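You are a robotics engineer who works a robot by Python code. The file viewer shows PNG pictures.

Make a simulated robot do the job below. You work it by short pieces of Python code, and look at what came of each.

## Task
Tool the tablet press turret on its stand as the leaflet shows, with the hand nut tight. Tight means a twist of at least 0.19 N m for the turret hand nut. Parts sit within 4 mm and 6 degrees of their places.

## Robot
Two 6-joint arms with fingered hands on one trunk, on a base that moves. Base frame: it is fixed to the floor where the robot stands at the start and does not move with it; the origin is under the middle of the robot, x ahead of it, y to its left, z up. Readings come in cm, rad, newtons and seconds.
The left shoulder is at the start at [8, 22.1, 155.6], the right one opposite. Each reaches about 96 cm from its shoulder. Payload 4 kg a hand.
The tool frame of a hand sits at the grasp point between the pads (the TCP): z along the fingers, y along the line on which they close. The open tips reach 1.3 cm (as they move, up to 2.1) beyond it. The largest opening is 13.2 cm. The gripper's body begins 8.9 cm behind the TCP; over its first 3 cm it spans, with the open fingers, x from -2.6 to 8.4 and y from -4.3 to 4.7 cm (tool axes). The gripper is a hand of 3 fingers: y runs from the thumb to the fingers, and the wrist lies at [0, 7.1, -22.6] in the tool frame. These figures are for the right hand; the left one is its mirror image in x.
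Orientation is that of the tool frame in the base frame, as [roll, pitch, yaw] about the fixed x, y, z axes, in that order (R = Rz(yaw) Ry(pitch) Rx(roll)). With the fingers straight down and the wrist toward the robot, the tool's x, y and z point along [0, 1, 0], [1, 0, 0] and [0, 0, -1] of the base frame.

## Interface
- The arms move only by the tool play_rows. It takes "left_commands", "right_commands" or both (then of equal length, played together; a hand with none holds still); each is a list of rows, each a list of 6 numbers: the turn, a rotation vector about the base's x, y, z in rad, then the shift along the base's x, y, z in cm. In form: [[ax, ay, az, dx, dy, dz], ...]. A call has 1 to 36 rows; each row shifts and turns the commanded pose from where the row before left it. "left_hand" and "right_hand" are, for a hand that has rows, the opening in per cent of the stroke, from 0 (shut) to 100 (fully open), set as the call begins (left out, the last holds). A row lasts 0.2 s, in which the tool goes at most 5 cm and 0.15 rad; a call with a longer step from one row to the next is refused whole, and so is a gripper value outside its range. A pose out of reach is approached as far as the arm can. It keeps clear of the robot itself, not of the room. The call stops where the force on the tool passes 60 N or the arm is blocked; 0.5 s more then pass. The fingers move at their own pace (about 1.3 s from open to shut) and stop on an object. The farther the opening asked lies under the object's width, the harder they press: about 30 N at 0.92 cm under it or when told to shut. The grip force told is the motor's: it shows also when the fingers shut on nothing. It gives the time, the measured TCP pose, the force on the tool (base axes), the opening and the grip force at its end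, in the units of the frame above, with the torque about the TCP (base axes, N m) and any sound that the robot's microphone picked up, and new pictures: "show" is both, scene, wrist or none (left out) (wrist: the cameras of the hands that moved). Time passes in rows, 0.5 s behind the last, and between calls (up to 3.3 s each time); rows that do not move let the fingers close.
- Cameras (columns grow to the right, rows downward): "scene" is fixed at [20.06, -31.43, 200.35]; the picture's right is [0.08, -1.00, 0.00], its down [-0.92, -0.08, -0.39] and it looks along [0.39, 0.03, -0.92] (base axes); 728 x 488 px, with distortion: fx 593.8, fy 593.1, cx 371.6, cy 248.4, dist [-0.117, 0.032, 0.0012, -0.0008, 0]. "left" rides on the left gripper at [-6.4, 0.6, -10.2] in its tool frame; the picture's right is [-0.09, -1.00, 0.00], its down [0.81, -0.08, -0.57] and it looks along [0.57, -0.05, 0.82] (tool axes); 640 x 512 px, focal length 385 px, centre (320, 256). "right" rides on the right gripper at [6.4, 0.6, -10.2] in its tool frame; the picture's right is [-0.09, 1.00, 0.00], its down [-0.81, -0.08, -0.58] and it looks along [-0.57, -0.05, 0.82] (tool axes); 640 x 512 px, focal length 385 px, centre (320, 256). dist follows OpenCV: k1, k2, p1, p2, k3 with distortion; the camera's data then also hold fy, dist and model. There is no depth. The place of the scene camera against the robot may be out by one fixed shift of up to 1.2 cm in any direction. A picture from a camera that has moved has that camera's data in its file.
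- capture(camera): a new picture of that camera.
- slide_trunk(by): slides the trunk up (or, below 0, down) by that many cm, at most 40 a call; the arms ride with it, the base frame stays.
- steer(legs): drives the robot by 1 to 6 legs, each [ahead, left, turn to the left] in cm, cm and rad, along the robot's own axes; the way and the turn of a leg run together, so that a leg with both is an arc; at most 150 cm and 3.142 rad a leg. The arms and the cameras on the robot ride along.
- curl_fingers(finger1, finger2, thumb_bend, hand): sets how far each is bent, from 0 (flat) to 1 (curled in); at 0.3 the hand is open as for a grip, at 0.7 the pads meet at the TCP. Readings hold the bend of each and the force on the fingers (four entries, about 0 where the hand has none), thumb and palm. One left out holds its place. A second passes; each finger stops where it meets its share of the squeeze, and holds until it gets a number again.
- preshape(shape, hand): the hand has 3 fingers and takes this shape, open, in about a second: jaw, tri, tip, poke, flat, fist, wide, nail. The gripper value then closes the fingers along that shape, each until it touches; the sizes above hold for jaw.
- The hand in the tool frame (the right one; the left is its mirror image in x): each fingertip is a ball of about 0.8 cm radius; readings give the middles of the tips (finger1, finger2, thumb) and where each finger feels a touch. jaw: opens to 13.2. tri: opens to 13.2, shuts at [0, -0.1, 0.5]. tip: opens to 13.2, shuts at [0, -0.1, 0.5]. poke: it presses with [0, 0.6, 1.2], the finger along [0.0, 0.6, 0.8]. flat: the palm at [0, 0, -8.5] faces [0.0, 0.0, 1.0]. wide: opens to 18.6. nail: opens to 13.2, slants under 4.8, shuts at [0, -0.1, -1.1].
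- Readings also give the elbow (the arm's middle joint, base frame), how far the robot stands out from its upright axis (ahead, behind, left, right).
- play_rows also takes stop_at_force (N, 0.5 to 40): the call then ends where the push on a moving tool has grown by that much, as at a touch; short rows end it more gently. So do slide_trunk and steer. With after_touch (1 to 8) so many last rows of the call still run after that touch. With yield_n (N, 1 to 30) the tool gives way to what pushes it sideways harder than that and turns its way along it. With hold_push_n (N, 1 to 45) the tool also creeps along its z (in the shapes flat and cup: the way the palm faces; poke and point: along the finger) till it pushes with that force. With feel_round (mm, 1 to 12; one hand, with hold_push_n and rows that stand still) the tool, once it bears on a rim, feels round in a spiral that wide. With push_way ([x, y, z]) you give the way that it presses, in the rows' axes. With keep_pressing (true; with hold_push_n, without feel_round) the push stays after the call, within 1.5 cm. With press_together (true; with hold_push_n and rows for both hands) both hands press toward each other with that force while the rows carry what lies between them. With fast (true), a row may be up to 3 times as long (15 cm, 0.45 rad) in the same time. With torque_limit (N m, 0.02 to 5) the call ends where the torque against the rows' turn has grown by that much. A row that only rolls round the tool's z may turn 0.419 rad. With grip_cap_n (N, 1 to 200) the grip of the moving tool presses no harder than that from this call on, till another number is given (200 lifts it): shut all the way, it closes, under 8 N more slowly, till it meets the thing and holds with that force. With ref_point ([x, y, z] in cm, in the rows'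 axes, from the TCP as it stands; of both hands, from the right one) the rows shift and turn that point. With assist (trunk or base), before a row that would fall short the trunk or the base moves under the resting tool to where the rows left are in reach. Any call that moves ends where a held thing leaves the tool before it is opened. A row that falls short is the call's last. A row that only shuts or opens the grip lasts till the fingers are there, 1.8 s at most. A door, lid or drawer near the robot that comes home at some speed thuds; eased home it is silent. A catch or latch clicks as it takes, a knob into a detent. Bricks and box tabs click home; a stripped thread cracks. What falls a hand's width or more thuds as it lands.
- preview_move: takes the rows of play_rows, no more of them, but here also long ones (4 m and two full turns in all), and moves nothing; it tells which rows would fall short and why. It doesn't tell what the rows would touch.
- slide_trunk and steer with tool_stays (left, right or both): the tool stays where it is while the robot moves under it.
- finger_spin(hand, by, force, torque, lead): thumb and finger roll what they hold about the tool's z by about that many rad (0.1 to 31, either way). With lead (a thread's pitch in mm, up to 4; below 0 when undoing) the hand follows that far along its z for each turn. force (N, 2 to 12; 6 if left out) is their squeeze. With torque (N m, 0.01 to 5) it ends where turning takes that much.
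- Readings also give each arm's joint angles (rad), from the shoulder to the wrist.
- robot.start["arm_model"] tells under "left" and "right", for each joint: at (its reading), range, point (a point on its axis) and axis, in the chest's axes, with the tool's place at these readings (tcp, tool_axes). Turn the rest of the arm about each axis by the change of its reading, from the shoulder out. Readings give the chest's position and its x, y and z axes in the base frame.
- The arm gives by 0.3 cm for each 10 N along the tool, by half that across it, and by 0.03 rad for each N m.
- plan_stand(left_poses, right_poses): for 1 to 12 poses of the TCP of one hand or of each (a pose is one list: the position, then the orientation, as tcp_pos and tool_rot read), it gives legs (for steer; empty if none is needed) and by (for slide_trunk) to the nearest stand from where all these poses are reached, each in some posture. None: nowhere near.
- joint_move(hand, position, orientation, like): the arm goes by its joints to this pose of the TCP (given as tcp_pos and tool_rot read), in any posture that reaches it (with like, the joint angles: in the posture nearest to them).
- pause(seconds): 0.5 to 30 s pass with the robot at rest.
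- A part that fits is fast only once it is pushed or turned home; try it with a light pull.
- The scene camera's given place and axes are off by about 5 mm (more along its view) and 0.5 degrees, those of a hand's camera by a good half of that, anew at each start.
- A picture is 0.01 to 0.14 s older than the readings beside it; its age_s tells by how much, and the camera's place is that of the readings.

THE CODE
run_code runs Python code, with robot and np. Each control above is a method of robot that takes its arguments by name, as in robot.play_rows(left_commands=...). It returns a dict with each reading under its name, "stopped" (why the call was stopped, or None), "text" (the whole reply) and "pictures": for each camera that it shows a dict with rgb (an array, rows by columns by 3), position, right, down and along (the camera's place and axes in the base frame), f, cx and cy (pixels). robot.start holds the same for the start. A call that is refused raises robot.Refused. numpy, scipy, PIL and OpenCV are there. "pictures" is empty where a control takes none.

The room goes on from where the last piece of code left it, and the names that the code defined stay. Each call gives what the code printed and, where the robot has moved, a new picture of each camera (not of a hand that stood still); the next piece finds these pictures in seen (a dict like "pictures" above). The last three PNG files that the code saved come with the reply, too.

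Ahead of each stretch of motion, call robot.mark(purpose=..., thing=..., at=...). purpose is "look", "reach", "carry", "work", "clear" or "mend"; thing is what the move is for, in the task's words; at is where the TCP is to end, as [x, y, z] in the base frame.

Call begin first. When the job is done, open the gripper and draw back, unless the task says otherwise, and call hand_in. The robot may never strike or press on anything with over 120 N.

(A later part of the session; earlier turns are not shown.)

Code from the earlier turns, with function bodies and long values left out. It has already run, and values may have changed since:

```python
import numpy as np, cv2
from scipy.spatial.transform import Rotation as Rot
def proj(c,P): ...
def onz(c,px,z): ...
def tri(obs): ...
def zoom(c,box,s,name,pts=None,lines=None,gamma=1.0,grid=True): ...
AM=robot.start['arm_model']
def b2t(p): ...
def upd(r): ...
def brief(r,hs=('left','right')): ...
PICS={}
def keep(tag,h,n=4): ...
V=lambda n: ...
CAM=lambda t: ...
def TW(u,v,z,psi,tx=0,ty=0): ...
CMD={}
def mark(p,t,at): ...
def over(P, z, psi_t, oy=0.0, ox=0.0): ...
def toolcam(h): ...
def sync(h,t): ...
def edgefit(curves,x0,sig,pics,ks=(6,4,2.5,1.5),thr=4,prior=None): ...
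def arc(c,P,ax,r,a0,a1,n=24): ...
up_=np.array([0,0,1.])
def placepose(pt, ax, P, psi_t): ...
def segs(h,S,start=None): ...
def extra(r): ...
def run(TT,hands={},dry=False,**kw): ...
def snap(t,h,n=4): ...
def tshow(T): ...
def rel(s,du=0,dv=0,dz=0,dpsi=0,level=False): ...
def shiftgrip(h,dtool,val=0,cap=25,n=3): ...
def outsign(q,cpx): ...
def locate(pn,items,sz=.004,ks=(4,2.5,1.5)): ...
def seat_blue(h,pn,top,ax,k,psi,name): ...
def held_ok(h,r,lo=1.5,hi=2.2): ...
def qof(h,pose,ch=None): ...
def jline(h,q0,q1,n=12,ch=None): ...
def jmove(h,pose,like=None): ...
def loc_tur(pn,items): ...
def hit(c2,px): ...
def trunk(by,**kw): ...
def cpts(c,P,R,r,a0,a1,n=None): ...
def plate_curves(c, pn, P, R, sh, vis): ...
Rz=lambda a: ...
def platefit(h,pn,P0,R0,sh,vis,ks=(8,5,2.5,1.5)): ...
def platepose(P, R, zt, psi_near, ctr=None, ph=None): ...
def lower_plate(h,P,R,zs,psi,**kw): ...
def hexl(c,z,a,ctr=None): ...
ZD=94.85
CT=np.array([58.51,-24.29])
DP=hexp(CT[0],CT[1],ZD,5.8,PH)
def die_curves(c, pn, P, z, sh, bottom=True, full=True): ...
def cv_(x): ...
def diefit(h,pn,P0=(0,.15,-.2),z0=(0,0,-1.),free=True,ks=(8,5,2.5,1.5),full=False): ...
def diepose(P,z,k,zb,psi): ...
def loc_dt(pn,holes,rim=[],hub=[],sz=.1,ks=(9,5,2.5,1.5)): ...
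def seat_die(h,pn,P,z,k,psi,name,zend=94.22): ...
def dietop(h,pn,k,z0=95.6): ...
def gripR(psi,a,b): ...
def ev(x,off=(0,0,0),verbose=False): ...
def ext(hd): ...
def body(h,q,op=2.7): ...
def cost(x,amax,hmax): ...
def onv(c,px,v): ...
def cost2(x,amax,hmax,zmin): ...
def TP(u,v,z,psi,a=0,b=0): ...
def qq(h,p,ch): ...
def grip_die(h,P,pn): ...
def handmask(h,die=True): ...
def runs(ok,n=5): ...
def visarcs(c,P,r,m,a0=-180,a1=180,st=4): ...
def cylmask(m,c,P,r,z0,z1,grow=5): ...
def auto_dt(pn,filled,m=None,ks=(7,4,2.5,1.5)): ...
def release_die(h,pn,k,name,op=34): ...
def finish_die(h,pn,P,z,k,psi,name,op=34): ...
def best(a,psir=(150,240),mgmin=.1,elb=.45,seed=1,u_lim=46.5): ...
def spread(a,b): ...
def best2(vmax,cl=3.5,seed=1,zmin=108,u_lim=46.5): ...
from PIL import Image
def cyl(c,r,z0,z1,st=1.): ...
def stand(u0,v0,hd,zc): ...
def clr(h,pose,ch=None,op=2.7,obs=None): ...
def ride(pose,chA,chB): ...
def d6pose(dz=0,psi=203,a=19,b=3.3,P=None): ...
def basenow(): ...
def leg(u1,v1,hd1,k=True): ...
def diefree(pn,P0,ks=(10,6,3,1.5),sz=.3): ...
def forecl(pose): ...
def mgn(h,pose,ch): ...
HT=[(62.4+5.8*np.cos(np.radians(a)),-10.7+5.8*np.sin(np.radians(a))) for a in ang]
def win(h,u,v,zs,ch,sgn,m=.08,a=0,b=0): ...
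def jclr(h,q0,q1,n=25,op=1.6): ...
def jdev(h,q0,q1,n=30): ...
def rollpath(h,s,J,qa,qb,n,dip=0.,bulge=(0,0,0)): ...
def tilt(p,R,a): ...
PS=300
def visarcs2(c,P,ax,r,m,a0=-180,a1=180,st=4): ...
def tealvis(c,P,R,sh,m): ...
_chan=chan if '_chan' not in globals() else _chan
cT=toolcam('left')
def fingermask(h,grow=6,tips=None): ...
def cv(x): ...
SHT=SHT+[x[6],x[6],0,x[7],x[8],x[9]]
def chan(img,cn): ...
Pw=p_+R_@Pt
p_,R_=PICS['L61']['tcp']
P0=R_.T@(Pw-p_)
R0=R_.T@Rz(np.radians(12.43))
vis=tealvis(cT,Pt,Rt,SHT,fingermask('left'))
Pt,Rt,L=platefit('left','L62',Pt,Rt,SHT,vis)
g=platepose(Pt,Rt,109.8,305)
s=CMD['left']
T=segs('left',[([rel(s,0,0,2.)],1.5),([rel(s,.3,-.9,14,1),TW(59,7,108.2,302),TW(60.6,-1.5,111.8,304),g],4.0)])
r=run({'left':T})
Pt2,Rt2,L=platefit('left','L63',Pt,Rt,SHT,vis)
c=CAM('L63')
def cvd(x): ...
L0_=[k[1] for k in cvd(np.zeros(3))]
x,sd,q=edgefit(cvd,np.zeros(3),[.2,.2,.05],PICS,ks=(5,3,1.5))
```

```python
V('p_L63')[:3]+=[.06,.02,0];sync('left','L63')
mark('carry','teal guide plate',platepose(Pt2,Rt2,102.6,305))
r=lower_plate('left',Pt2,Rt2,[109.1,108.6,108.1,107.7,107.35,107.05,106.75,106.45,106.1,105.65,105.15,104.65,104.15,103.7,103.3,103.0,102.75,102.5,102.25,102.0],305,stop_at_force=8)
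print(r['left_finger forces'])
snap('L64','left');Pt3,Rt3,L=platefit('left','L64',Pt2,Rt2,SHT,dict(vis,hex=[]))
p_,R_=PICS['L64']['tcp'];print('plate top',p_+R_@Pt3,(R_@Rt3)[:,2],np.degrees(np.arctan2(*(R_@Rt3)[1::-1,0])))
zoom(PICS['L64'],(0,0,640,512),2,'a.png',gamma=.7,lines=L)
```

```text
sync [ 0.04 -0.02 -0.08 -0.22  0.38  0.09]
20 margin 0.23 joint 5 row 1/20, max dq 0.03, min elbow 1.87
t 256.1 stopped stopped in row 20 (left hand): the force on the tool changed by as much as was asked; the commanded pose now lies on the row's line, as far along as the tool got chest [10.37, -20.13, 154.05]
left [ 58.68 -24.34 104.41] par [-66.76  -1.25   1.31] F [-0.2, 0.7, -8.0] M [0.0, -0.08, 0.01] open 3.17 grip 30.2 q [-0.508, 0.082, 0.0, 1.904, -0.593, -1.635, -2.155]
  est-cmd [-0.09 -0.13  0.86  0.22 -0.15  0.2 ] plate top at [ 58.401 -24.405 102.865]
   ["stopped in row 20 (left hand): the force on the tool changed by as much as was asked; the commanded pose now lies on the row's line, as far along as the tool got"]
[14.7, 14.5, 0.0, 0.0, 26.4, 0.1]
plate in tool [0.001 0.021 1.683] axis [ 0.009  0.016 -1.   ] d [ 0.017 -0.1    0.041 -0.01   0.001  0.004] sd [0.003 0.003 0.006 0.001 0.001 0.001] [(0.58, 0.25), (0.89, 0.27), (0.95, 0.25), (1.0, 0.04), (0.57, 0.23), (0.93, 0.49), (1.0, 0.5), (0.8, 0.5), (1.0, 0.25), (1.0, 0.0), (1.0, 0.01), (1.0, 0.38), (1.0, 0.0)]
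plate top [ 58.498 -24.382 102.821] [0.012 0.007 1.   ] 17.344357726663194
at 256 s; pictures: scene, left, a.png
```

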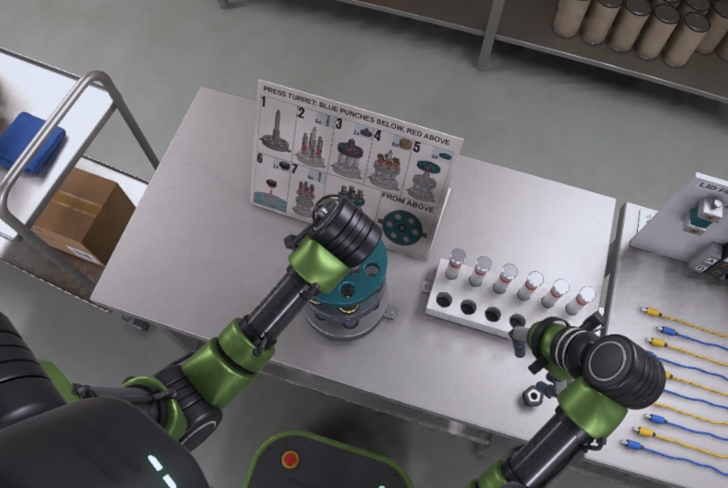

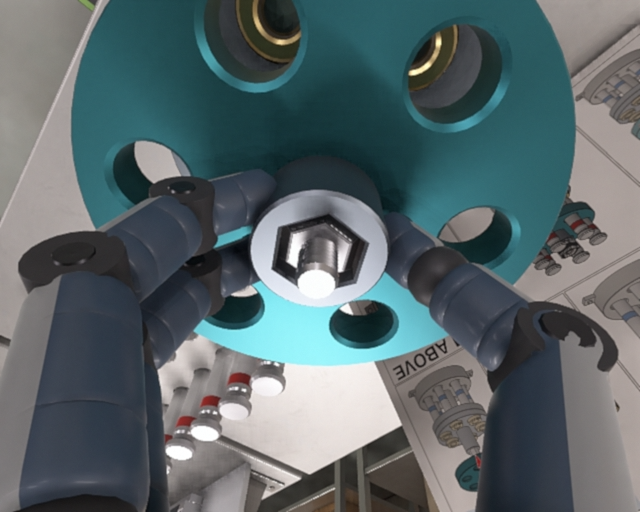

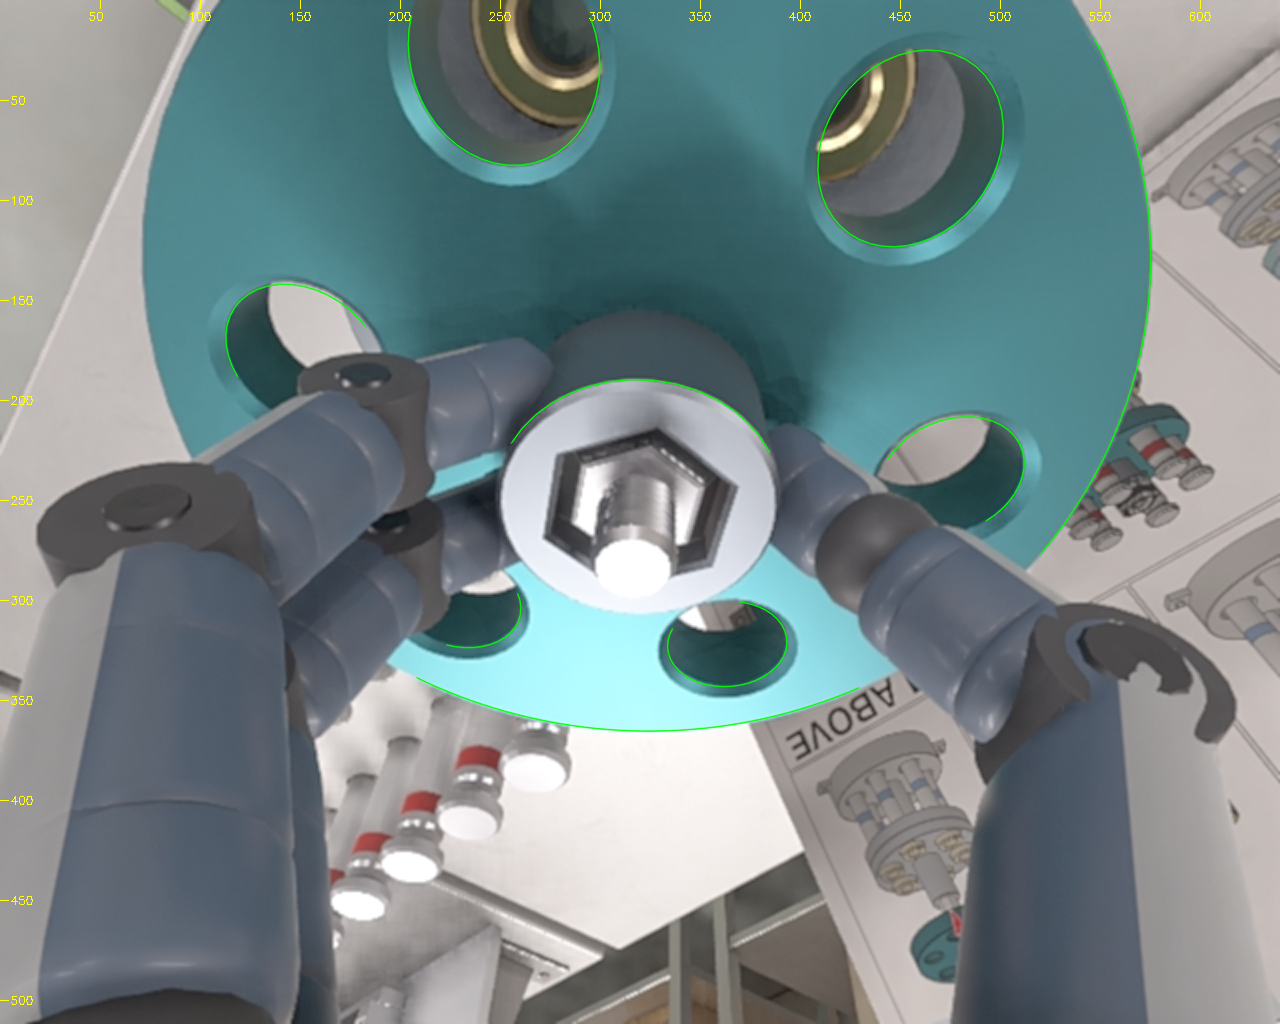

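```python
mark('clear','teal guide plate',CMD['left'])
r=shiftgrip('left',[0,0,.1],42,200,1)
snap('L65','left');vis2=dict(tealvis(cT,Pt3,Rt3,SHT,fingermask('left')),hex=[]);Pt4,Rt4,L=platefit('left','L65',Pt3,Rt3,SHT,vis2)
p_,R_=PICS['L65']['tcp'];TP65=p_+R_@Pt4;print('plate top',TP65,(R_@Rt4)[:,2],np.degrees(np.arctan2(*(R_@Rt4)[1::-1,0])))
zoom(PICS['L65'],(220,150,420,330),5,'a.png',gamma=.8)
```

```text
t 257.6 stopped None chest [10.33, -20.1, 154.06]
left [ 58.53 -24.23 104.25] par [-66.76  -1.35   1.26] F [-0.2, 0.3, 1.5] M [0.0, -0.02, -0.02] open 5.49 grip 0.1 q [-0.506, 0.082, 0.0, 1.899, -0.59, -1.63, -2.154]
  tips [[-1.24, 3.57, 0.4], [1.22, 3.47, 0.51], [0.04, -3.67, 0.39]] ff [0.0, 0.0, 0.0, 0.1, 0.9, 0.0]
plate in tool [0.031 0.017 1.564] axis [ 0.011  0.029 -1.   ] d [ 0.03  -0.004 -0.119  0.013 -0.003  0.   ] sd [0.003 0.003 0.004 0.001 0.001 0.001] [(0.53, 0.25), (0.91, 0.24), (0.95, 0.28), (1.0, 0.21), (0.47, 0.04), (0.93, 0.46), (1.0, 0.5), (0.8, 0.5), (1.0, 0.25), (1.0, 0.13), (1.0, 0.22), (1.0, 0.04), (1.0, 0.52), (0.94, 0.05)]
plate top [ 58.439 -24.319 102.844] [0.002 0.002 1.   ] 17.301432216593895
at 258 s; pictures: scene, left, a.png
```

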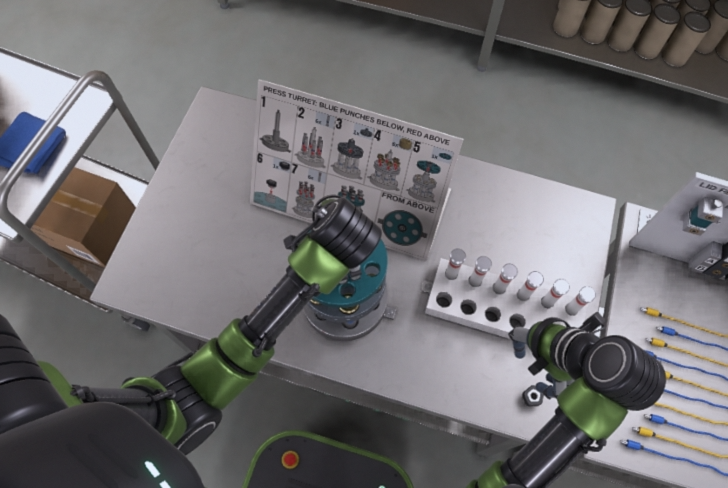

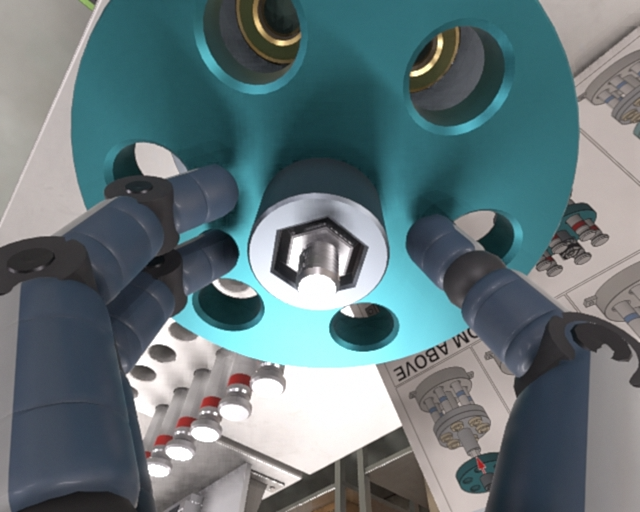

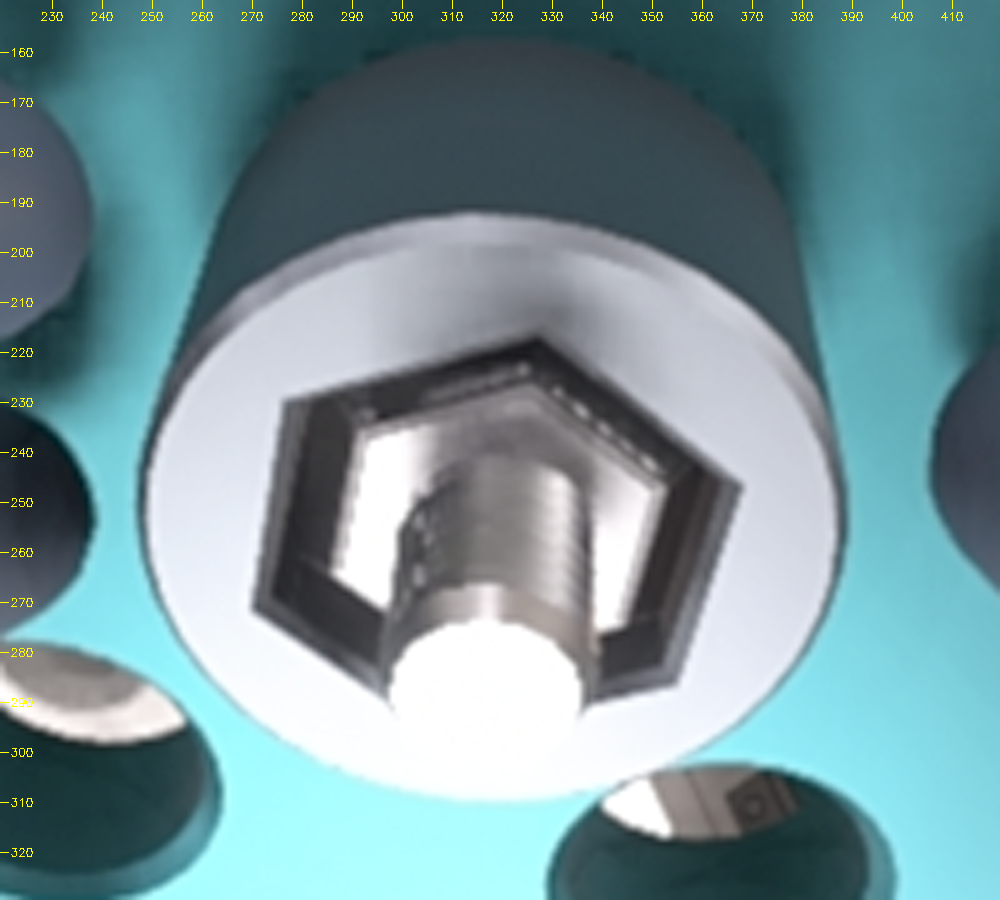

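```python
c=CAM('L65');C65=np.r_[TP65[:2],0]
for zt in (106.8,107.0,107.2):
    q=arc(c,C65+[0,0,zt],up_,.5,-180,180,37);print(zt,q.min(0),q.max(0))
# unwrapped stud strips from several pictures
out=[]
for pn,cc in (('L65',TP65[:2]),('L64',[58.498,-24.382]),('L56',CT),('L48',CT),('L47',CT),('L31',CT),('L30',CT),('R31',CT),('L32',CT),('L28',CT)):
    c=CAM(pn);Z=np.arange(107.6,104.4,-.01);e=c['position'][:2]-cc;e/=np.linalg.norm(e);f=np.array([-e[1],e[0]]);A=np.linspace(-1.3,1.3,90)
    Pp=np.array([[np.r_[cc+.55*(np.cos(a)*e+np.sin(a)*f),z] for a in A] for z in Z]).reshape(-1,3);q=proj(c,Pp)
    d=(Pp[0]-c['position']);
    if d@c['along']<0 or not(0<q[len(q)//2+45,0]<640 and 0<q[len(q)//2+45,1]<512): print(pn,'not seen');continue
    im=cv2.remap(PICS[pn]['rgb'].astype(np.uint8),q[:,0].reshape(len(Z),-1).astype(np.float32),q[:,1].reshape(len(Z),-1).astype(np.float32),cv2.INTER_CUBIC)
    im=cv2.resize(im,None,fx=2,fy=2);cv2.putText(im,pn,(2,14),0,.5,(255,255,0),1);out.append(im);print(pn,np.linalg.norm(d).round(1))
im=np.concatenate(out,1)
for z in np.arange(107.5,104.4,-.5): y=int((107.6-z)*200);cv2.line(im,(0,y),(10,y),(255,0,0),1);cv2.putText(im,'%.1f'%z,(12,y+4),0,.4,(255,0,0),1)
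Image.fromarray(im).save('a.png')
zoom(PICS['R48'],(360,0,490,120),7,'b.png',gamma=.5)
```

```text
106.8 [296.368 274.545] [334.182 303.411]
107.0 [295.726 279.462] [334.154 308.508]
107.2 [295.062 284.546] [334.126 313.769]
L65 9.5
L64 9.6
L56 18.2
L48 not seen
L47 not seen
L31 not seen
L30 7.0
R31 not seen
L32 not seen
L28 19.9
at 258 s; pictures: a.png, b.png
```

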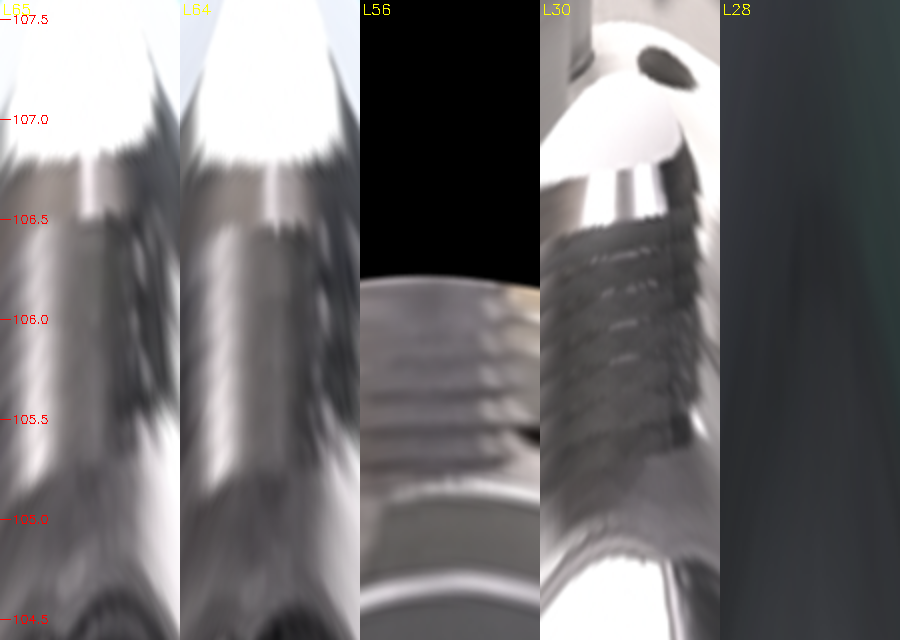

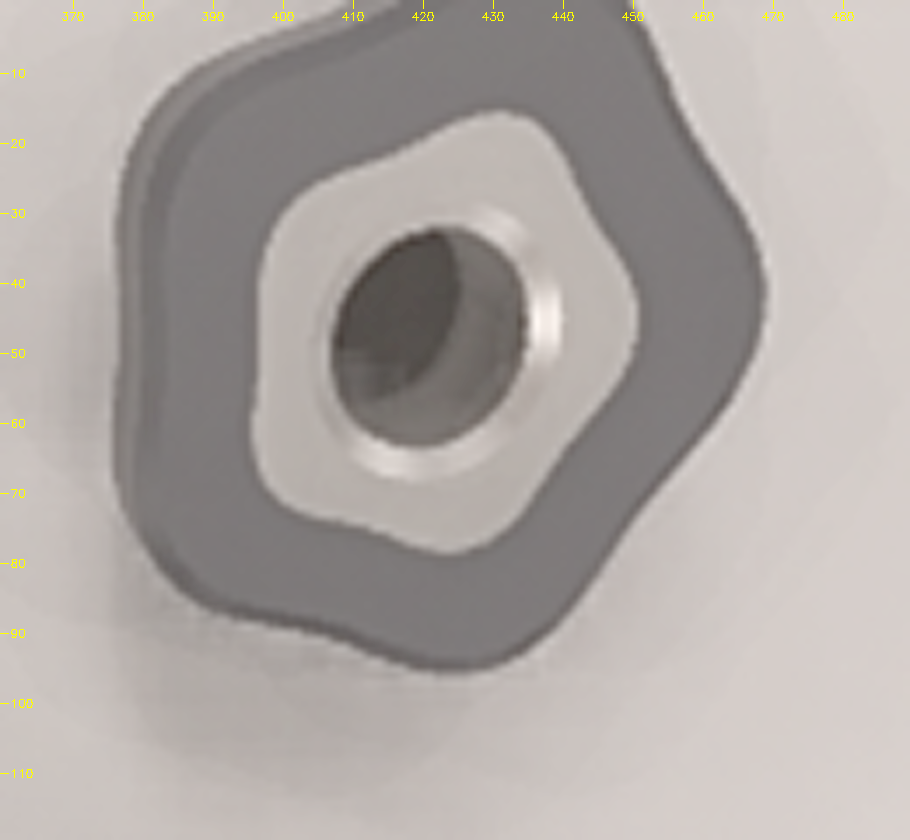

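```python
snap('R66','right');keep('S66','scene',6)
def pent(c,P,r0,r1,ph,a0=0,a1=360,n=60,R=np.eye(3)):
    A=np.radians(np.linspace(a0,a1,n));rr=r0+r1*np.cos(5*(A-ph));return proj(c,P+np.c_[rr*np.cos(A),rr*np.sin(A),0*A]@R.T)
c48=CAM('R48');cS=CAM('S0')
zoom(PICS['S60'],(505,370,565,425),14,'a.png',gamma=.6)
zoom(PICS['S49'],(505,370,565,425),14,'b.png',gamma=.6)
for z in (82,82.5,83,83.5): print(z,onz(c48,(421.5,47),z),onz(cS,(534.3,397),z),onz(c48,(436,47),z)-onz(c48,(407.5,47),z))
```

```text
82 [ 40.929 -63.676  82.   ] [ 40.658 -64.049  82.   ] [-1.036 -0.809  0.   ]
82.5 [ 41.055 -63.649  82.5  ] [ 40.571 -63.916  82.5  ] [-1.01  -0.789  0.   ]
83 [ 41.181 -63.621  83.   ] [ 40.484 -63.783  83.   ] [-0.984 -0.769  0.   ]
83.5 [ 41.307 -63.594  83.5  ] [ 40.397 -63.65   83.5  ] [-0.958 -0.749  0.   ]
at 258 s; pictures: a.png, b.png
```

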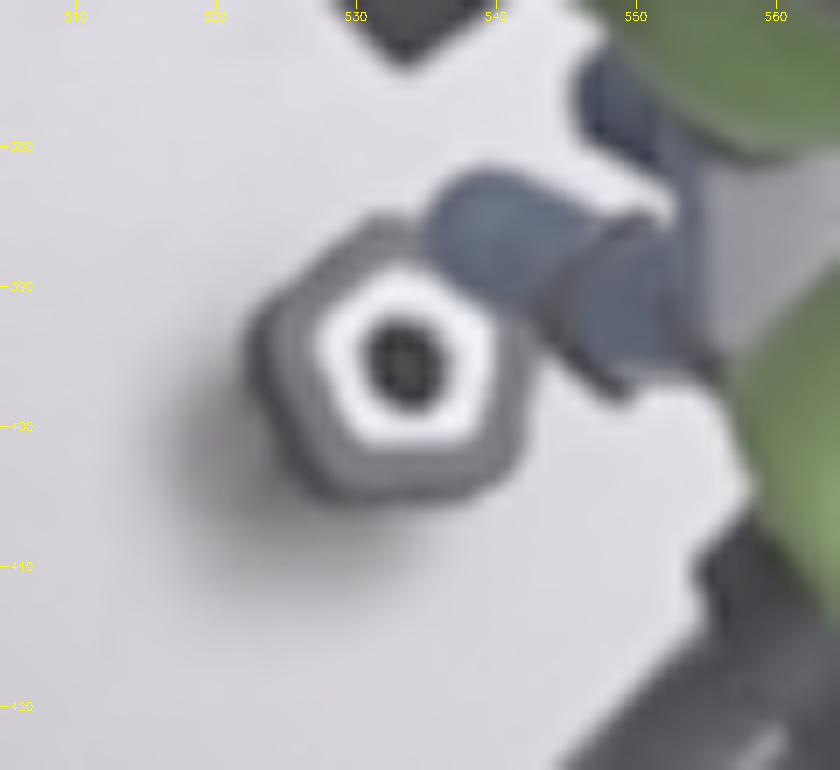

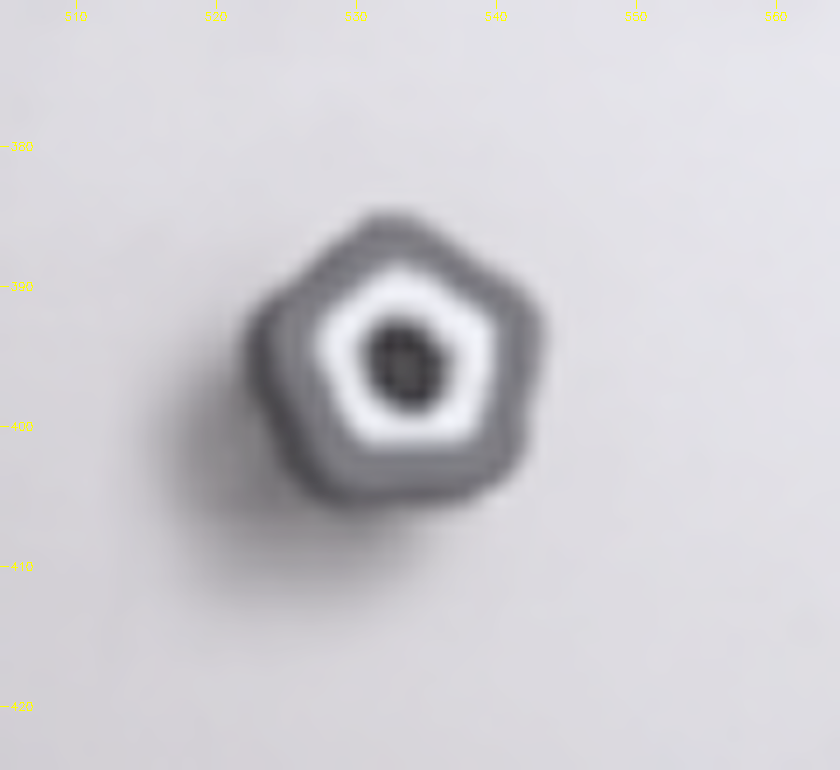

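```python
Pn,res=tri([(c48,(421.3,47)),(cS,(533.5,395.7))]);print(Pn,res)
lob=[(468.5,41),(425,95.5),(380,78),(382,12)]
for p in lob: w=onz(c48,p,Pn[2]-.3)-Pn;print(np.hypot(*w[:2]).round(2),np.degrees(np.arctan2(w[1],w[0])).round(1))
for p in [(376.5,45),(405,89.5),(450,73)]: w=onz(c48,p,Pn[2]-.3)-Pn;print('valley',np.hypot(*w[:2]).round(2),np.degrees(np.arctan2(w[1],w[0])).round(1))
out=[]
for pn in PICS:
    if pn[0]=='S' or 'tcp' not in PICS[pn]: continue
    try: c=CAM(pn)
    except Exception: c=PICS[pn]
    d=np.r_[Pn[:2],81.3]-c['position'];dep=d@c['along']
    if dep<3: continue
    q=np.ravel(proj(c,np.r_[Pn[:2],81.3]))
    if 10<q[0]<630 and 10<q[1]<502 and np.linalg.norm(d)<75:
        s_=385/dep*4;M=np.array([[s_/100,0,q[0]-s_],[0,s_/100,q[1]-s_]]);im=cv2.warpAffine(PICS[pn]['rgb'].astype(np.uint8),M,(200,200),flags=cv2.INTER_CUBIC|cv2.WARP_INVERSE_MAP)
        im=(255*(im/255.)**.6).astype(np.uint8);cv2.putText(im,'%s %d el%d'%(pn,np.linalg.norm(d),np.degrees(np.arcsin(-d[2]/np.linalg.norm(d)))),(2,14),0,.5,(255,255,0),1);out.append(im)
while len(out)%6: out.append(out[0]*0)
Image.fromarray(np.concatenate([np.concatenate(out[i:i+6],1) for i in range(0,len(out),6)])).save('a.png')
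```

```text
[ 40.922 -63.756  82.141] [array([ 2.2, -1.1]), array([-0.5, -0.2])]
2.12 -137.5
2.26 140.2
2.31 75.5
2.37 4.7
valley 2.12 37.8
valley 2.0 112.0
valley 1.93 -179.9
at 258 s; pictures: a.png
```

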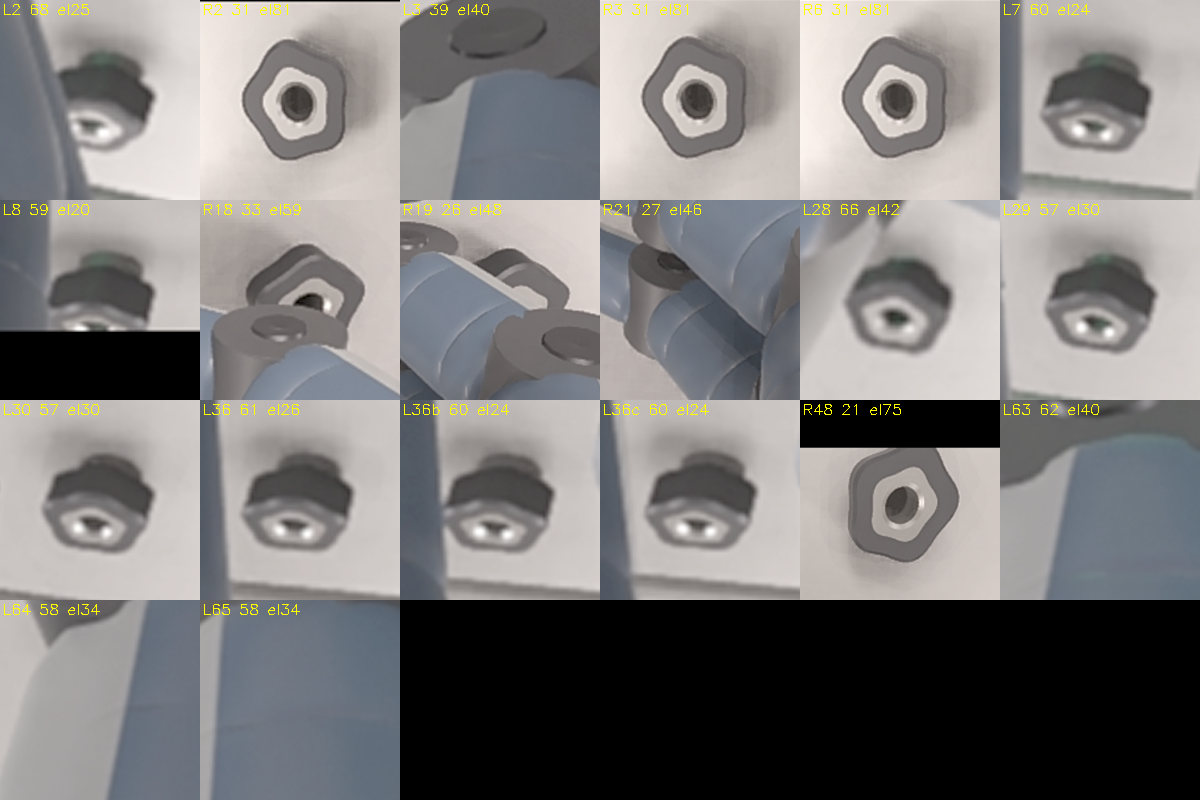

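```python
pns=['R48','R3','R6','L7','L29','L30','L36','S49'];CC={p:(CAM('S0') if p[0]=='S' else CAM(p)) for p in pns}
def cvn(x):
    P=x[:3];o=[]
    for i,p in enumerate(pns):
        c=dict(CC[p]);c['position']=c['position']+x[8+3*i:11+3*i]
        q=pent(c,P,x[4],x[5],x[3],n=50);o.append((p,q,'l',-outsign(q,proj(c,P))))
        if p[0]=='R': q=arc(c,P-[0,0,.12],up_,x[6],-180,180,30);o.append((p,q,'l',outsign(q,proj(c,P))))
    return o
x0=np.r_[40.95,-63.7,82.4,np.radians(5),1.15,.065,.63,0,np.zeros(3*len(pns))]
x,sd,q=edgefit(cvn,x0,[.3,.3,.5,.2,.1,.03,.05,1]+[.07]*(3*len(pns)),PICS,ks=(4,3,2,1.5));print(x[:7],sd[:7],q,np.degrees(x[3]));NUT=x[:7].copy()
out=[]
for p in ('R48','L7','L36','R3'):
    i=pns.index(p);c=dict(CC[p]);c['position']=c['position']+x[8+3*i:11+3*i];P=NUT[:3];q=np.ravel(proj(c,P-[0,0,1]));dep=(P-c['position'])@c['along'];s_=385/dep*3.6
    M=np.array([[s_/250,0,q[0]-s_],[0,s_/250,q[1]-s_]]);im=cv2.warpAffine(PICS[p]['rgb'].astype(np.uint8),M,(500,500),flags=cv2.INTER_CUBIC|cv2.WARP_INVERSE_MAP);im=np.ascontiguousarray((255*(im/255.)**.55).astype(np.uint8))
    for Ln in (pent(c,P,NUT[4],NUT[5],NUT[3]),pent(c,P-[0,0,.25],2.1,.11,NUT[3]),pent(c,P-[0,0,1.4],2.1,.11,NUT[3]),arc(c,np.r_[P[:2],80.12],up_,1.2,-180,180,30)):
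        cv2.polylines(im,[((Ln-q+s_)*250/s_*16).astype(np.int32)],False,(0,255,0),1,cv2.LINE_AA,4)
    out.append(im)
Image.fromarray(np.concatenate([np.concatenate(out[:2],1),np.concatenate(out[2:],1)])).save('a.png')
```

```text
[ 40.932 -63.821  82.342   0.098   1.221   0.078   0.628] [0.031 0.043 0.046 0.011 0.004 0.004 0.005] [(1.0, 0.02), (1.0, 0.25), (1.0, 0.01), (1.0, 0.12), (1.0, 0.01), (1.0, 0.23), (1.0, 0.23), (1.0, 0.03), (1.0, 0.01), (1.0, 0.01), (1.0, 0.24)] 5.597946745090546
at 258 s; pictures: a.png
```

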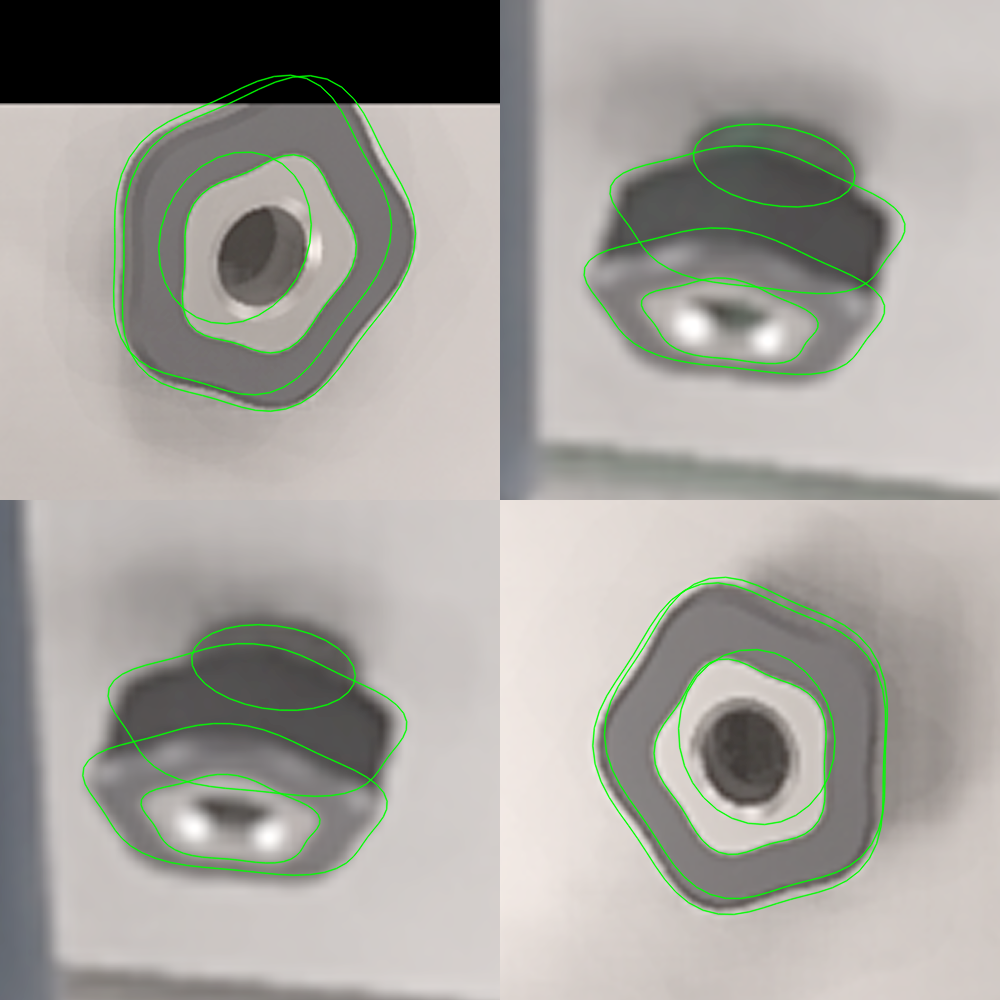

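```python
print(robot.finger_spin.__doc__, list(robot.start.keys()))
print(np.array(AM['right']['range']))
def win2(h,u,v,zs,ch,m=.06):
    ok=[p for p in range(280,680,4) if all((lambda x:x[0]>m and x[1][3]>.3)(mgn(h,TW(u,v,z,p),ch)) for z in zs)]
    out=[]
    for p in ok:
        if out and p-out[-1][1]<=4: out[-1][1]=p
        else: out.append([p,p])
    return out
for S in ((14.5,-17,0,154),(14.5,-17,0,158.3),(14.5,-25,0,158.3),(14.5,-29,0,158.3),(14.5,-32,0,158.3),(14.5,-32,0,154),(14.5,-37,0,154),(11,-27,0,158.3)):
    ch=stand(*S);print(S,win2('right',62.4,-10.7,(107.3,108.6),ch),'holes',[win('right',*HT[k],(108,117),ch,1) for k in (0,2,5)],'rack',[win('right',73.4,v,(93,104),ch,1) for v in(-30.7,-56.6)])
```

```text
None ['stopped', 'text', 'clock', 'left_tcp_pos', 'left_tool_rot', 'left_wrist_force', 'left_wrist_torque', 'left_opening', 'left_grip_force', 'left_shape', 'left_bend', 'left_finger forces', 'left_fingertips', 'left_joint angles', 'left_elbow', 'right_tcp_pos', 'right_tool_rot', 'right_wrist_force', 'right_wrist_torque', 'right_opening', 'right_grip_force', 'right_shape', 'right_bend', 'right_finger forces', 'right_fingertips', 'right_joint angles', 'right_elbow', 'trunk travel left (down, up)', 'robot x, y, heading', 'stands out', 'chest position', 'chest axes', 'pictures', 'arm_model']
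[[-1.867  1.867]
 [-1.152  2.164]
 [ 0.     0.   ]
 [ 0.035  2.566]
 [-2.862  2.862]
 [-2.007  2.007]
 [-3.002  3.002]]
(14.5, -17, 0, 154) [[280, 292], [316, 388], [580, 652], [676, 676]] holes [[[240, 295], [325, 380]], [[250, 290], [325, 360]], [[230, 290], [320, 375]]] rack [[[185, 265], [290, 375]], [[170, 235], [265, 350]]]
(14.5, -17, 0, 158.3) [[280, 292], [316, 396], [572, 652], [676, 676]] holes [[[230, 295], [325, 390]], [[240, 290], [320, 375]], [[225, 290], [320, 385]]] rack [[[175, 265], [290, 385]], [[170, 240], [265, 360]]]
(14.5, -25, 0, 158.3) [[280, 300], [324, 412], [572, 660]] holes [[[230, 300], [330, 405]], [[240, 300], [330, 385]], [[220, 295], [325, 400]]] rack [[[180, 275], [300, 395]], [[170, 245], [270, 365]]]
(14.5, -29, 0, 158.3) [[280, 304], [328, 420], [568, 664]] holes [[[225, 305], [335, 410]], [[240, 300], [330, 395]], [[215, 300], [330, 410]]] rack [[[185, 280], [305, 400]], [[170, 250], [275, 365]]]
(14.5, -32, 0, 158.3) [[280, 304], [328, 428], [564, 664]] holes [[[220, 305], [335, 420]], [[240, 305], [335, 400]], [[215, 300], [330, 415]]] rack [[[195, 280], [305, 390]], [[170, 255], [280, 370]]]
(14.5, -32, 0, 154) [[280, 304], [328, 416], [576, 664]] holes [[[230, 305], [335, 410]], [[250, 300], [335, 390]], [[220, 300], [330, 410]]] rack [[[190, 280], [310, 395]], [[175, 255], [280, 360]]]
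(14.5, -37, 0, 154) [[280, 308], [332, 436], [564, 668]] holes [[[235, 310], [340, 415]], [[245, 305], [340, 400]], [[235, 305], [335, 400]]] rack [[[195, 285], [310, 400]], [[180, 260], [285, 365]]]
(11, -27, 0, 158.3) [[280, 300], [324, 420], [560, 660]] holes [[[220, 300], [330, 410]], [[235, 295], [330, 390]], [[210, 295], [325, 410]]] rack [[[205, 275], [300, 375]], [[170, 250], [275, 365]]]
at 258 s; pictures: none, as the robot has not moved
```

```python
for v0 in (-32,-36,-39,-42,-45):
    ch=stand(14.5,v0,0,158.5);Q=[mgn('right',TW(62.4,-10.7,108,p),ch) for p in range(340,680,20)]
    print(v0,win2('right',62.4,-10.7,(107.3,108.4),ch,.03),'q6',[round(float(q[1][5]),2) if q[0]>-9 else None for q in Q],'elb',min(q[1][3] if q[0]>-9 else 0 for q in Q))
print(robot.start['text'][:1500])
```

```text
-32 [[280, 308], [328, 436], [556, 668]] q6 [-1.19, -1.32, -1.49, -1.67, -1.84, -1.98, -2.06, -2.08, -2.08, -2.08, -2.04, -1.94, -1.79, -1.62, -1.44, -1.28, -1.16] elb 0.40782102102204965
-36 [[280, 308], [328, 440], [560, 668]] q6 [-1.13, -1.25, -1.41, -1.59, -1.74, -1.82, None, None, None, None, None, -1.82, -1.73, -1.58, -1.4, -1.24, -1.13] elb 0
-39 [[280, 312], [332, 420], [580, 672]] q6 [-1.08, -1.19, -1.35, -1.51, -1.62, None, None, None, None, None, None, None, -1.62, -1.52, -1.37, -1.21, -1.09] elb 0
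-42 [[280, 312], [332, 404], [604, 672]] q6 [-1.01, -1.12, -1.27, -1.4, None, None, None, None, None, None, None, None, None, -1.4, -1.31, -1.16, -1.04] elb 0
-45 [[280, 316], [332, 384], [624, 676]] q6 [-0.94, -1.04, -1.16, None, None, None, None, None, None, None, None, None, None, None, -1.17, -1.09, -0.97] elb 0
clock: 0.0
left_tcp_pos: [56.41, -6.31, 98.54]
left_tool_rot: [-3.14, -0.002, 1.571]
left_wrist_force: [-0.3, 0.0, -0.1]
left_wrist_torque: [0.02, -0.02, 0.02]
left_opening: 13.2
left_grip_force: 0.1
left_shape: jaw
left_bend: [0.3, 0.3, 0.3]
left_finger forces: [0.1, 0.0, 0.1, 0.0, 0.0, 0.0]
left_fingertips: [[-1.2, 7.38, 0.51], [1.22, 7.4, 0.56], [0.0, -7.44, 0.36]]
left_joint angles: [-0.471, 0.782, 0.0, 0.597, 0.326, -1.998, 0.511]
left_elbow: [33.8, 8.94, 131.67]
right_tcp_pos: [21.55, -62.42, 94.02]
right_tool_rot: [-3.139, -0.001, 1.571]
right_wrist_force: [-0.5, -0.1, 0.3]
right_wrist_torque: [0.01, 0.02, -0.01]
right_opening: 13.18
right_grip_force: 0.1
right_shape: jaw
right_bend: [0.3, 0.3, 0.3]
right_finger forces: [0.0, 0.0, 0.0, 0.0, 0.1, 0.1]
right_fingertips: [[1.19, 7.42, 0.49], [-1.15, 7.44, 0.43], [-0.01, -7.55, 0.35]]
right_joint angles: [1.103, 0.187, 0.0, 1.419, -0.649, -1.892, -1.223]
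right_elbow: [12.9, -31.5, 119.21]
trunk travel left (down, up): [-80.8, 3.2]
robot x, y, heading: [0.06, -0.28, -0.002]
stands out: [70.0, 29.0, 31.4, 67.5]
chest position: [0.31, -0.35, 155.48]
chest axes: [[1.0, 0.0, -0.0023], [0.0, 1.0, 0.0017], [0.0023, -0.0017, 1.0]]
at 258 s; pictures: none, as the robot has not moved
```

```python
mark('clear','teal guide plate',rel(CMD['left'],0,0,4.3))
r=trunk(4.3)
snap('L67','left');Pt5,Rt5,L=platefit('left','L67',Pt4+[0,0,4.3],Rt4,SHT,dict(tealvis(cT,Pt4+[0,0,4.3],Rt4,SHT,fingermask('left')),hex=[]))
p_,R_=PICS['L67']['tcp'];TP67=p_+R_@Pt5;print('plate top',TP67,(R_@Rt5)[:,2],np.degrees(np.arctan2(*(R_@Rt5)[1::-1,0])))
mark('reach','hand nut',np.r_[NUT[:2],82.1])
r=upd(robot.preshape(shape='tip',hand='right'));brief(r,('right',));extra(r);print(r['right_fingertips'],r['right_bend'],r['right_shape'])
c=snap('R67','right')
```

```text
t 258.8 stopped None chest [10.48, -20.21, 158.12]
left [ 58.66 -24.31 108.44] par [-66.76  -1.35   1.39] F [0.2, 0.0, -0.3] M [0.03, 0.0, 0.01] open 5.49 grip 0.1 q [-0.504, 0.082, 0.0, 1.902, -0.59, -1.634, -2.155]
right [ 40.56 -56.75 112.9 ] par [-46.29   0.14  -0.23] F [0.3, -0.3, 0.7] M [-0.02, 0.0, 0.0] open 4.12 grip 0.1 q [0.473, -0.164, 0.0, 2.295, 0.75, -1.916, 2.035]
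   left est-cmd [-0.    0.07 -0.17 -0.03 -0.11  0.13]
   right est-cmd [-0.03 -0.06 -0.08  0.03  0.1  -0.08]
plate in tool [-0.004 -0.103  5.823] axis [ 0.011  0.029 -1.   ] d [-0.035 -0.12  -0.041  0.     0.    -0.001] sd [0.003 0.004 0.006 0.001 0.001 0.001] [(0.56, 0.14), (1.0, 0.29), (0.96, 0.04), (0.95, 0.21), (1.0, 0.14), (0.47, 0.27), (1.0, 0.31), (0.44, 0.29), (1.0, 0.19), (1.0, 0.21), (1.0, 0.02), (1.0, 0.02), (1.0, 0.19), (1.0, 0.03)]
plate top [ 58.493 -24.359 102.706] [0.003 0.002 1.   ] 17.360865501242976
t 259.7 stopped None chest [10.46, -20.21, 158.13]
right [ 40.55 -56.75 112.93] par [-46.29   0.14  -0.23] F [-0.3, -0.1, -0.1] M [0.01, 0.01, 0.01] open 13.2 grip 0.1 q [0.473, -0.164, 0.0, 2.297, 0.75, -1.918, 2.035]
[[1.22, 7.27, 0.71], [-1.2, 7.25, 0.57], [0.03, -7.39, 0.48]] [0.31, 0.3, 0.29] tip
at 260 s; pictures: scene, right, left
```

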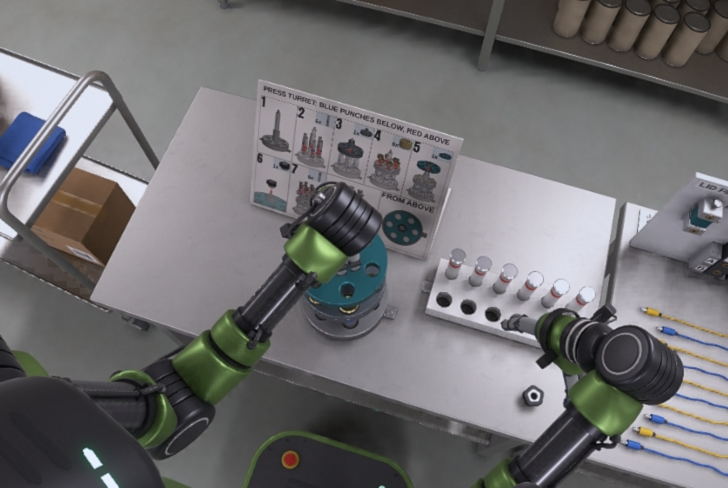

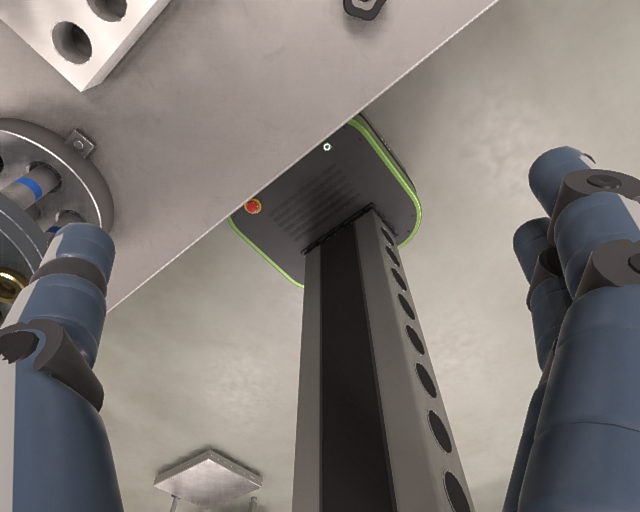

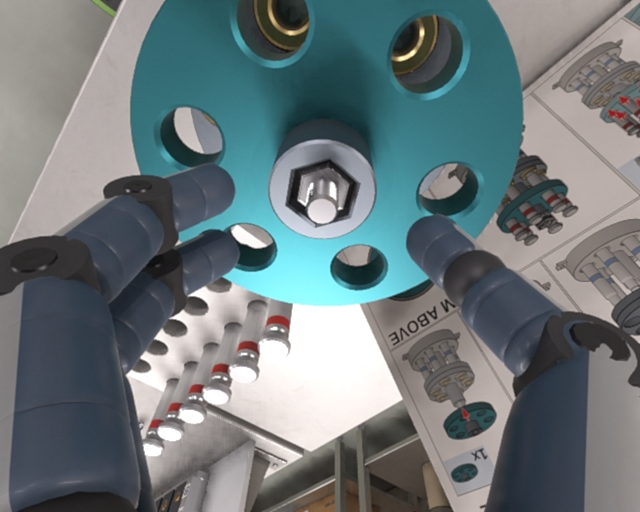

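```python
ZG=102.72
s=CMD['left'];LP=TP(56,16,109,284,16,0)
TL=segs('left',[([rel(s,-1.2,2.5,1.2),TP(57.5,6,109.8,293,8,0),LP],3.6)])
PSN=np.degrees(NUT[3])+90+216+12.8;print(PSN)
g=over(NUT,85.2,PSN,.1);s=CMD['right']
TR=segs('right',[([rel(g,-.3,.8,6),g],4.2)])
mark('reach','hand nut',over(NUT,82.1,PSN,.1))
r=run({'right':TR,'left':TL},{'right':44})
print(r['right_fingertips'],r['right_shape'])
snap('R68','right');snap('L68','left');cR_=toolcam('right')
def nutcurves(c,pn,P,R,hole=True):
    q=pent(c,P,NUT[4],NUT[5],0,n=50,R=R);o=[(pn,q,'l',-outsign(q,proj(c,P)))]
    if hole: q=arc(c,P-.12*R[:,2],R[:,2],NUT[6],-180,180,30);o.append((pn,q,'l',outsign(q,proj(c,P))))
    return o
def nutfit(pn,P0,R0,sr=.002,sz=.2,ks=(8,5,2.5,1.5),extra_=None):
    cv=lambda x:nutcurves(cR_,pn,P0+x[:3],Rot.from_rotvec(x[3:]).as_matrix()@R0)+([] if extra_ is None else extra_(P0+x[:3],Rot.from_rotvec(x[3:]).as_matrix()@R0))
    x,sd,q=edgefit(cv,np.zeros(6),[.3,.3,sz,sr,sr,.1],PICS,ks=ks);P=P0+x[:3];R=Rot.from_rotvec(x[3:]).as_matrix()@R0
    print('nut in tool',P,'axis',R[:,2],'lobe dir',np.degrees(np.arctan2(R[1,0],R[0,0])).round(1),'sd',sd,q);return P,R,[k[1] for k in cv(x)]
p_,R_=PICS['R68']['tcp'];P0=R_.T@(NUT[:3]-p_);print(P0);Pn,Rn,L=nutfit('R68',P0,R_.T@Rz(NUT[3]));print(p_+R_@Pn)
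zoom(PICS['R68'],(160,60,480,316),3,'a.png',gamma=.7,lines=L)
```

```text
324.39794674509056
right 9 rows; margin 0.12 joint 5 row 1/9, max dq 0.14, min elbow 1.35
left 10 rows; margin -0.10 joint 6 row 8/10, max dq 6.15, min elbow 1.89
PREVIEW left hand would fall short: row 8, 9, 10 (row 8: joint 6 at its end (1 is at the shoulder); short by 1.7 cm and 0.035 rad; another posture of the arm reaches the last pose; with assist the robot looks for a place from which the rows are in reach)
Traceback (most recent call last):
  File "code136", line 8, in <module>
    r=run({'right':TR,'left':TL},{'right':44})
  File "code30", line 21, in run
    raise RuntimeError('not in reach')
RuntimeError: not in reach
at 260 s; pictures: scene
```

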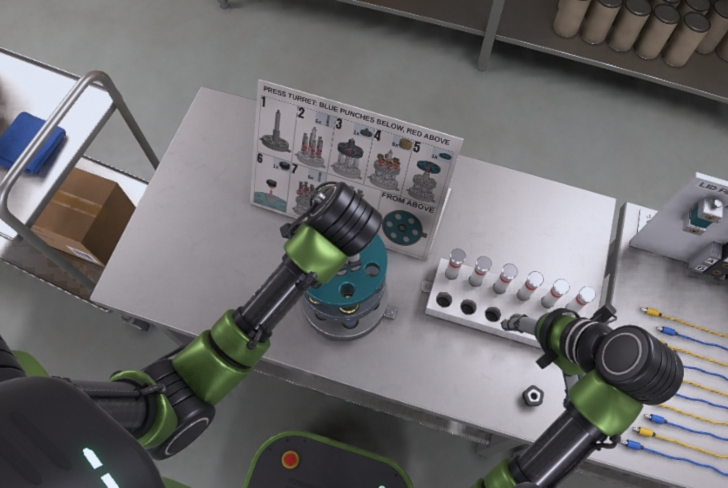

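```python
s=CMD['left'];LP=TP(49,12,108.5,306,15,0)
TL=segs('left',[([rel(s,-1.6,2.3,1.2),TP(54,3.5,109.6,306,8,0),LP],3.6)])
mark('reach','hand nut',over(NUT,82.1,PSN,.1))
r=run({'right':TR,'left':TL},{'right':44})
print(r['right_fingertips'],r['right_shape'])
snap('R68','right');snap('L68','left');cR_=toolcam('right')
def nutcurves(c,pn,P,R,hole=True):
    q=pent(c,P,NUT[4],NUT[5],0,n=50,R=R);o=[(pn,q,'l',-outsign(q,proj(c,P)))]
    if hole: q=arc(c,P-.12*R[:,2],R[:,2],NUT[6],-180,180,30);o.append((pn,q,'l',outsign(q,proj(c,P))))
    return o
def nutfit(pn,P0,R0,sr=.002,sz=.2,ks=(8,5,2.5,1.5),extra_=None):
    cv=lambda x:nutcurves(cR_,pn,P0+x[:3],Rot.from_rotvec(x[3:]).as_matrix()@R0)+([] if extra_ is None else extra_(P0+x[:3],Rot.from_rotvec(x[3:]).as_matrix()@R0))
    x,sd,q=edgefit(cv,np.zeros(6),[.3,.3,sz,sr,sr,.1],PICS,ks=ks);P=P0+x[:3];R=Rot.from_rotvec(x[3:]).as_matrix()@R0
    print('nut in tool',P,'axis',R[:,2],'lobe dir',np.degrees(np.arctan2(R[1,0],R[0,0])).round(1),'sd',sd,q);return P,R,[k[1] for k in cv(x)]
p_,R_=PICS['R68']['tcp'];P0=R_.T@(NUT[:3]-p_);print(P0);Pn,Rn,L=nutfit('R68',P0,R_.T@Rz(NUT[3]));print(p_+R_@Pn)
zoom(PICS['R68'],(160,60,480,316),3,'a.png',gamma=.7,lines=L)
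```

```text
right 9 rows; margin 0.12 joint 5 row 1/9, max dq 0.14, min elbow 1.35
left 9 rows; margin 0.18 joint 6 row 9/9, max dq 0.18, min elbow 1.89
PREVIEW left hand would fall short: row 9 (row 9: the arm would meet the robot's body; short by 1.3 cm and 0.017 rad; no clear posture reaches the last pose from here; it does with the base 7.1 cm ahead and 7.1 to the left; it does with the tool turned by [-0.244, 0.087, -0.052] rad about the base axes; with assist the robot looks for a place from which the rows are in reach)
Traceback (most recent call last):
  File "code137", line 4, in <module>
    r=run({'right':TR,'left':TL},{'right':44})
  File "code30", line 21, in run
    raise RuntimeError('not in reach')
RuntimeError: not in reach
at 260 s; pictures: scene
```

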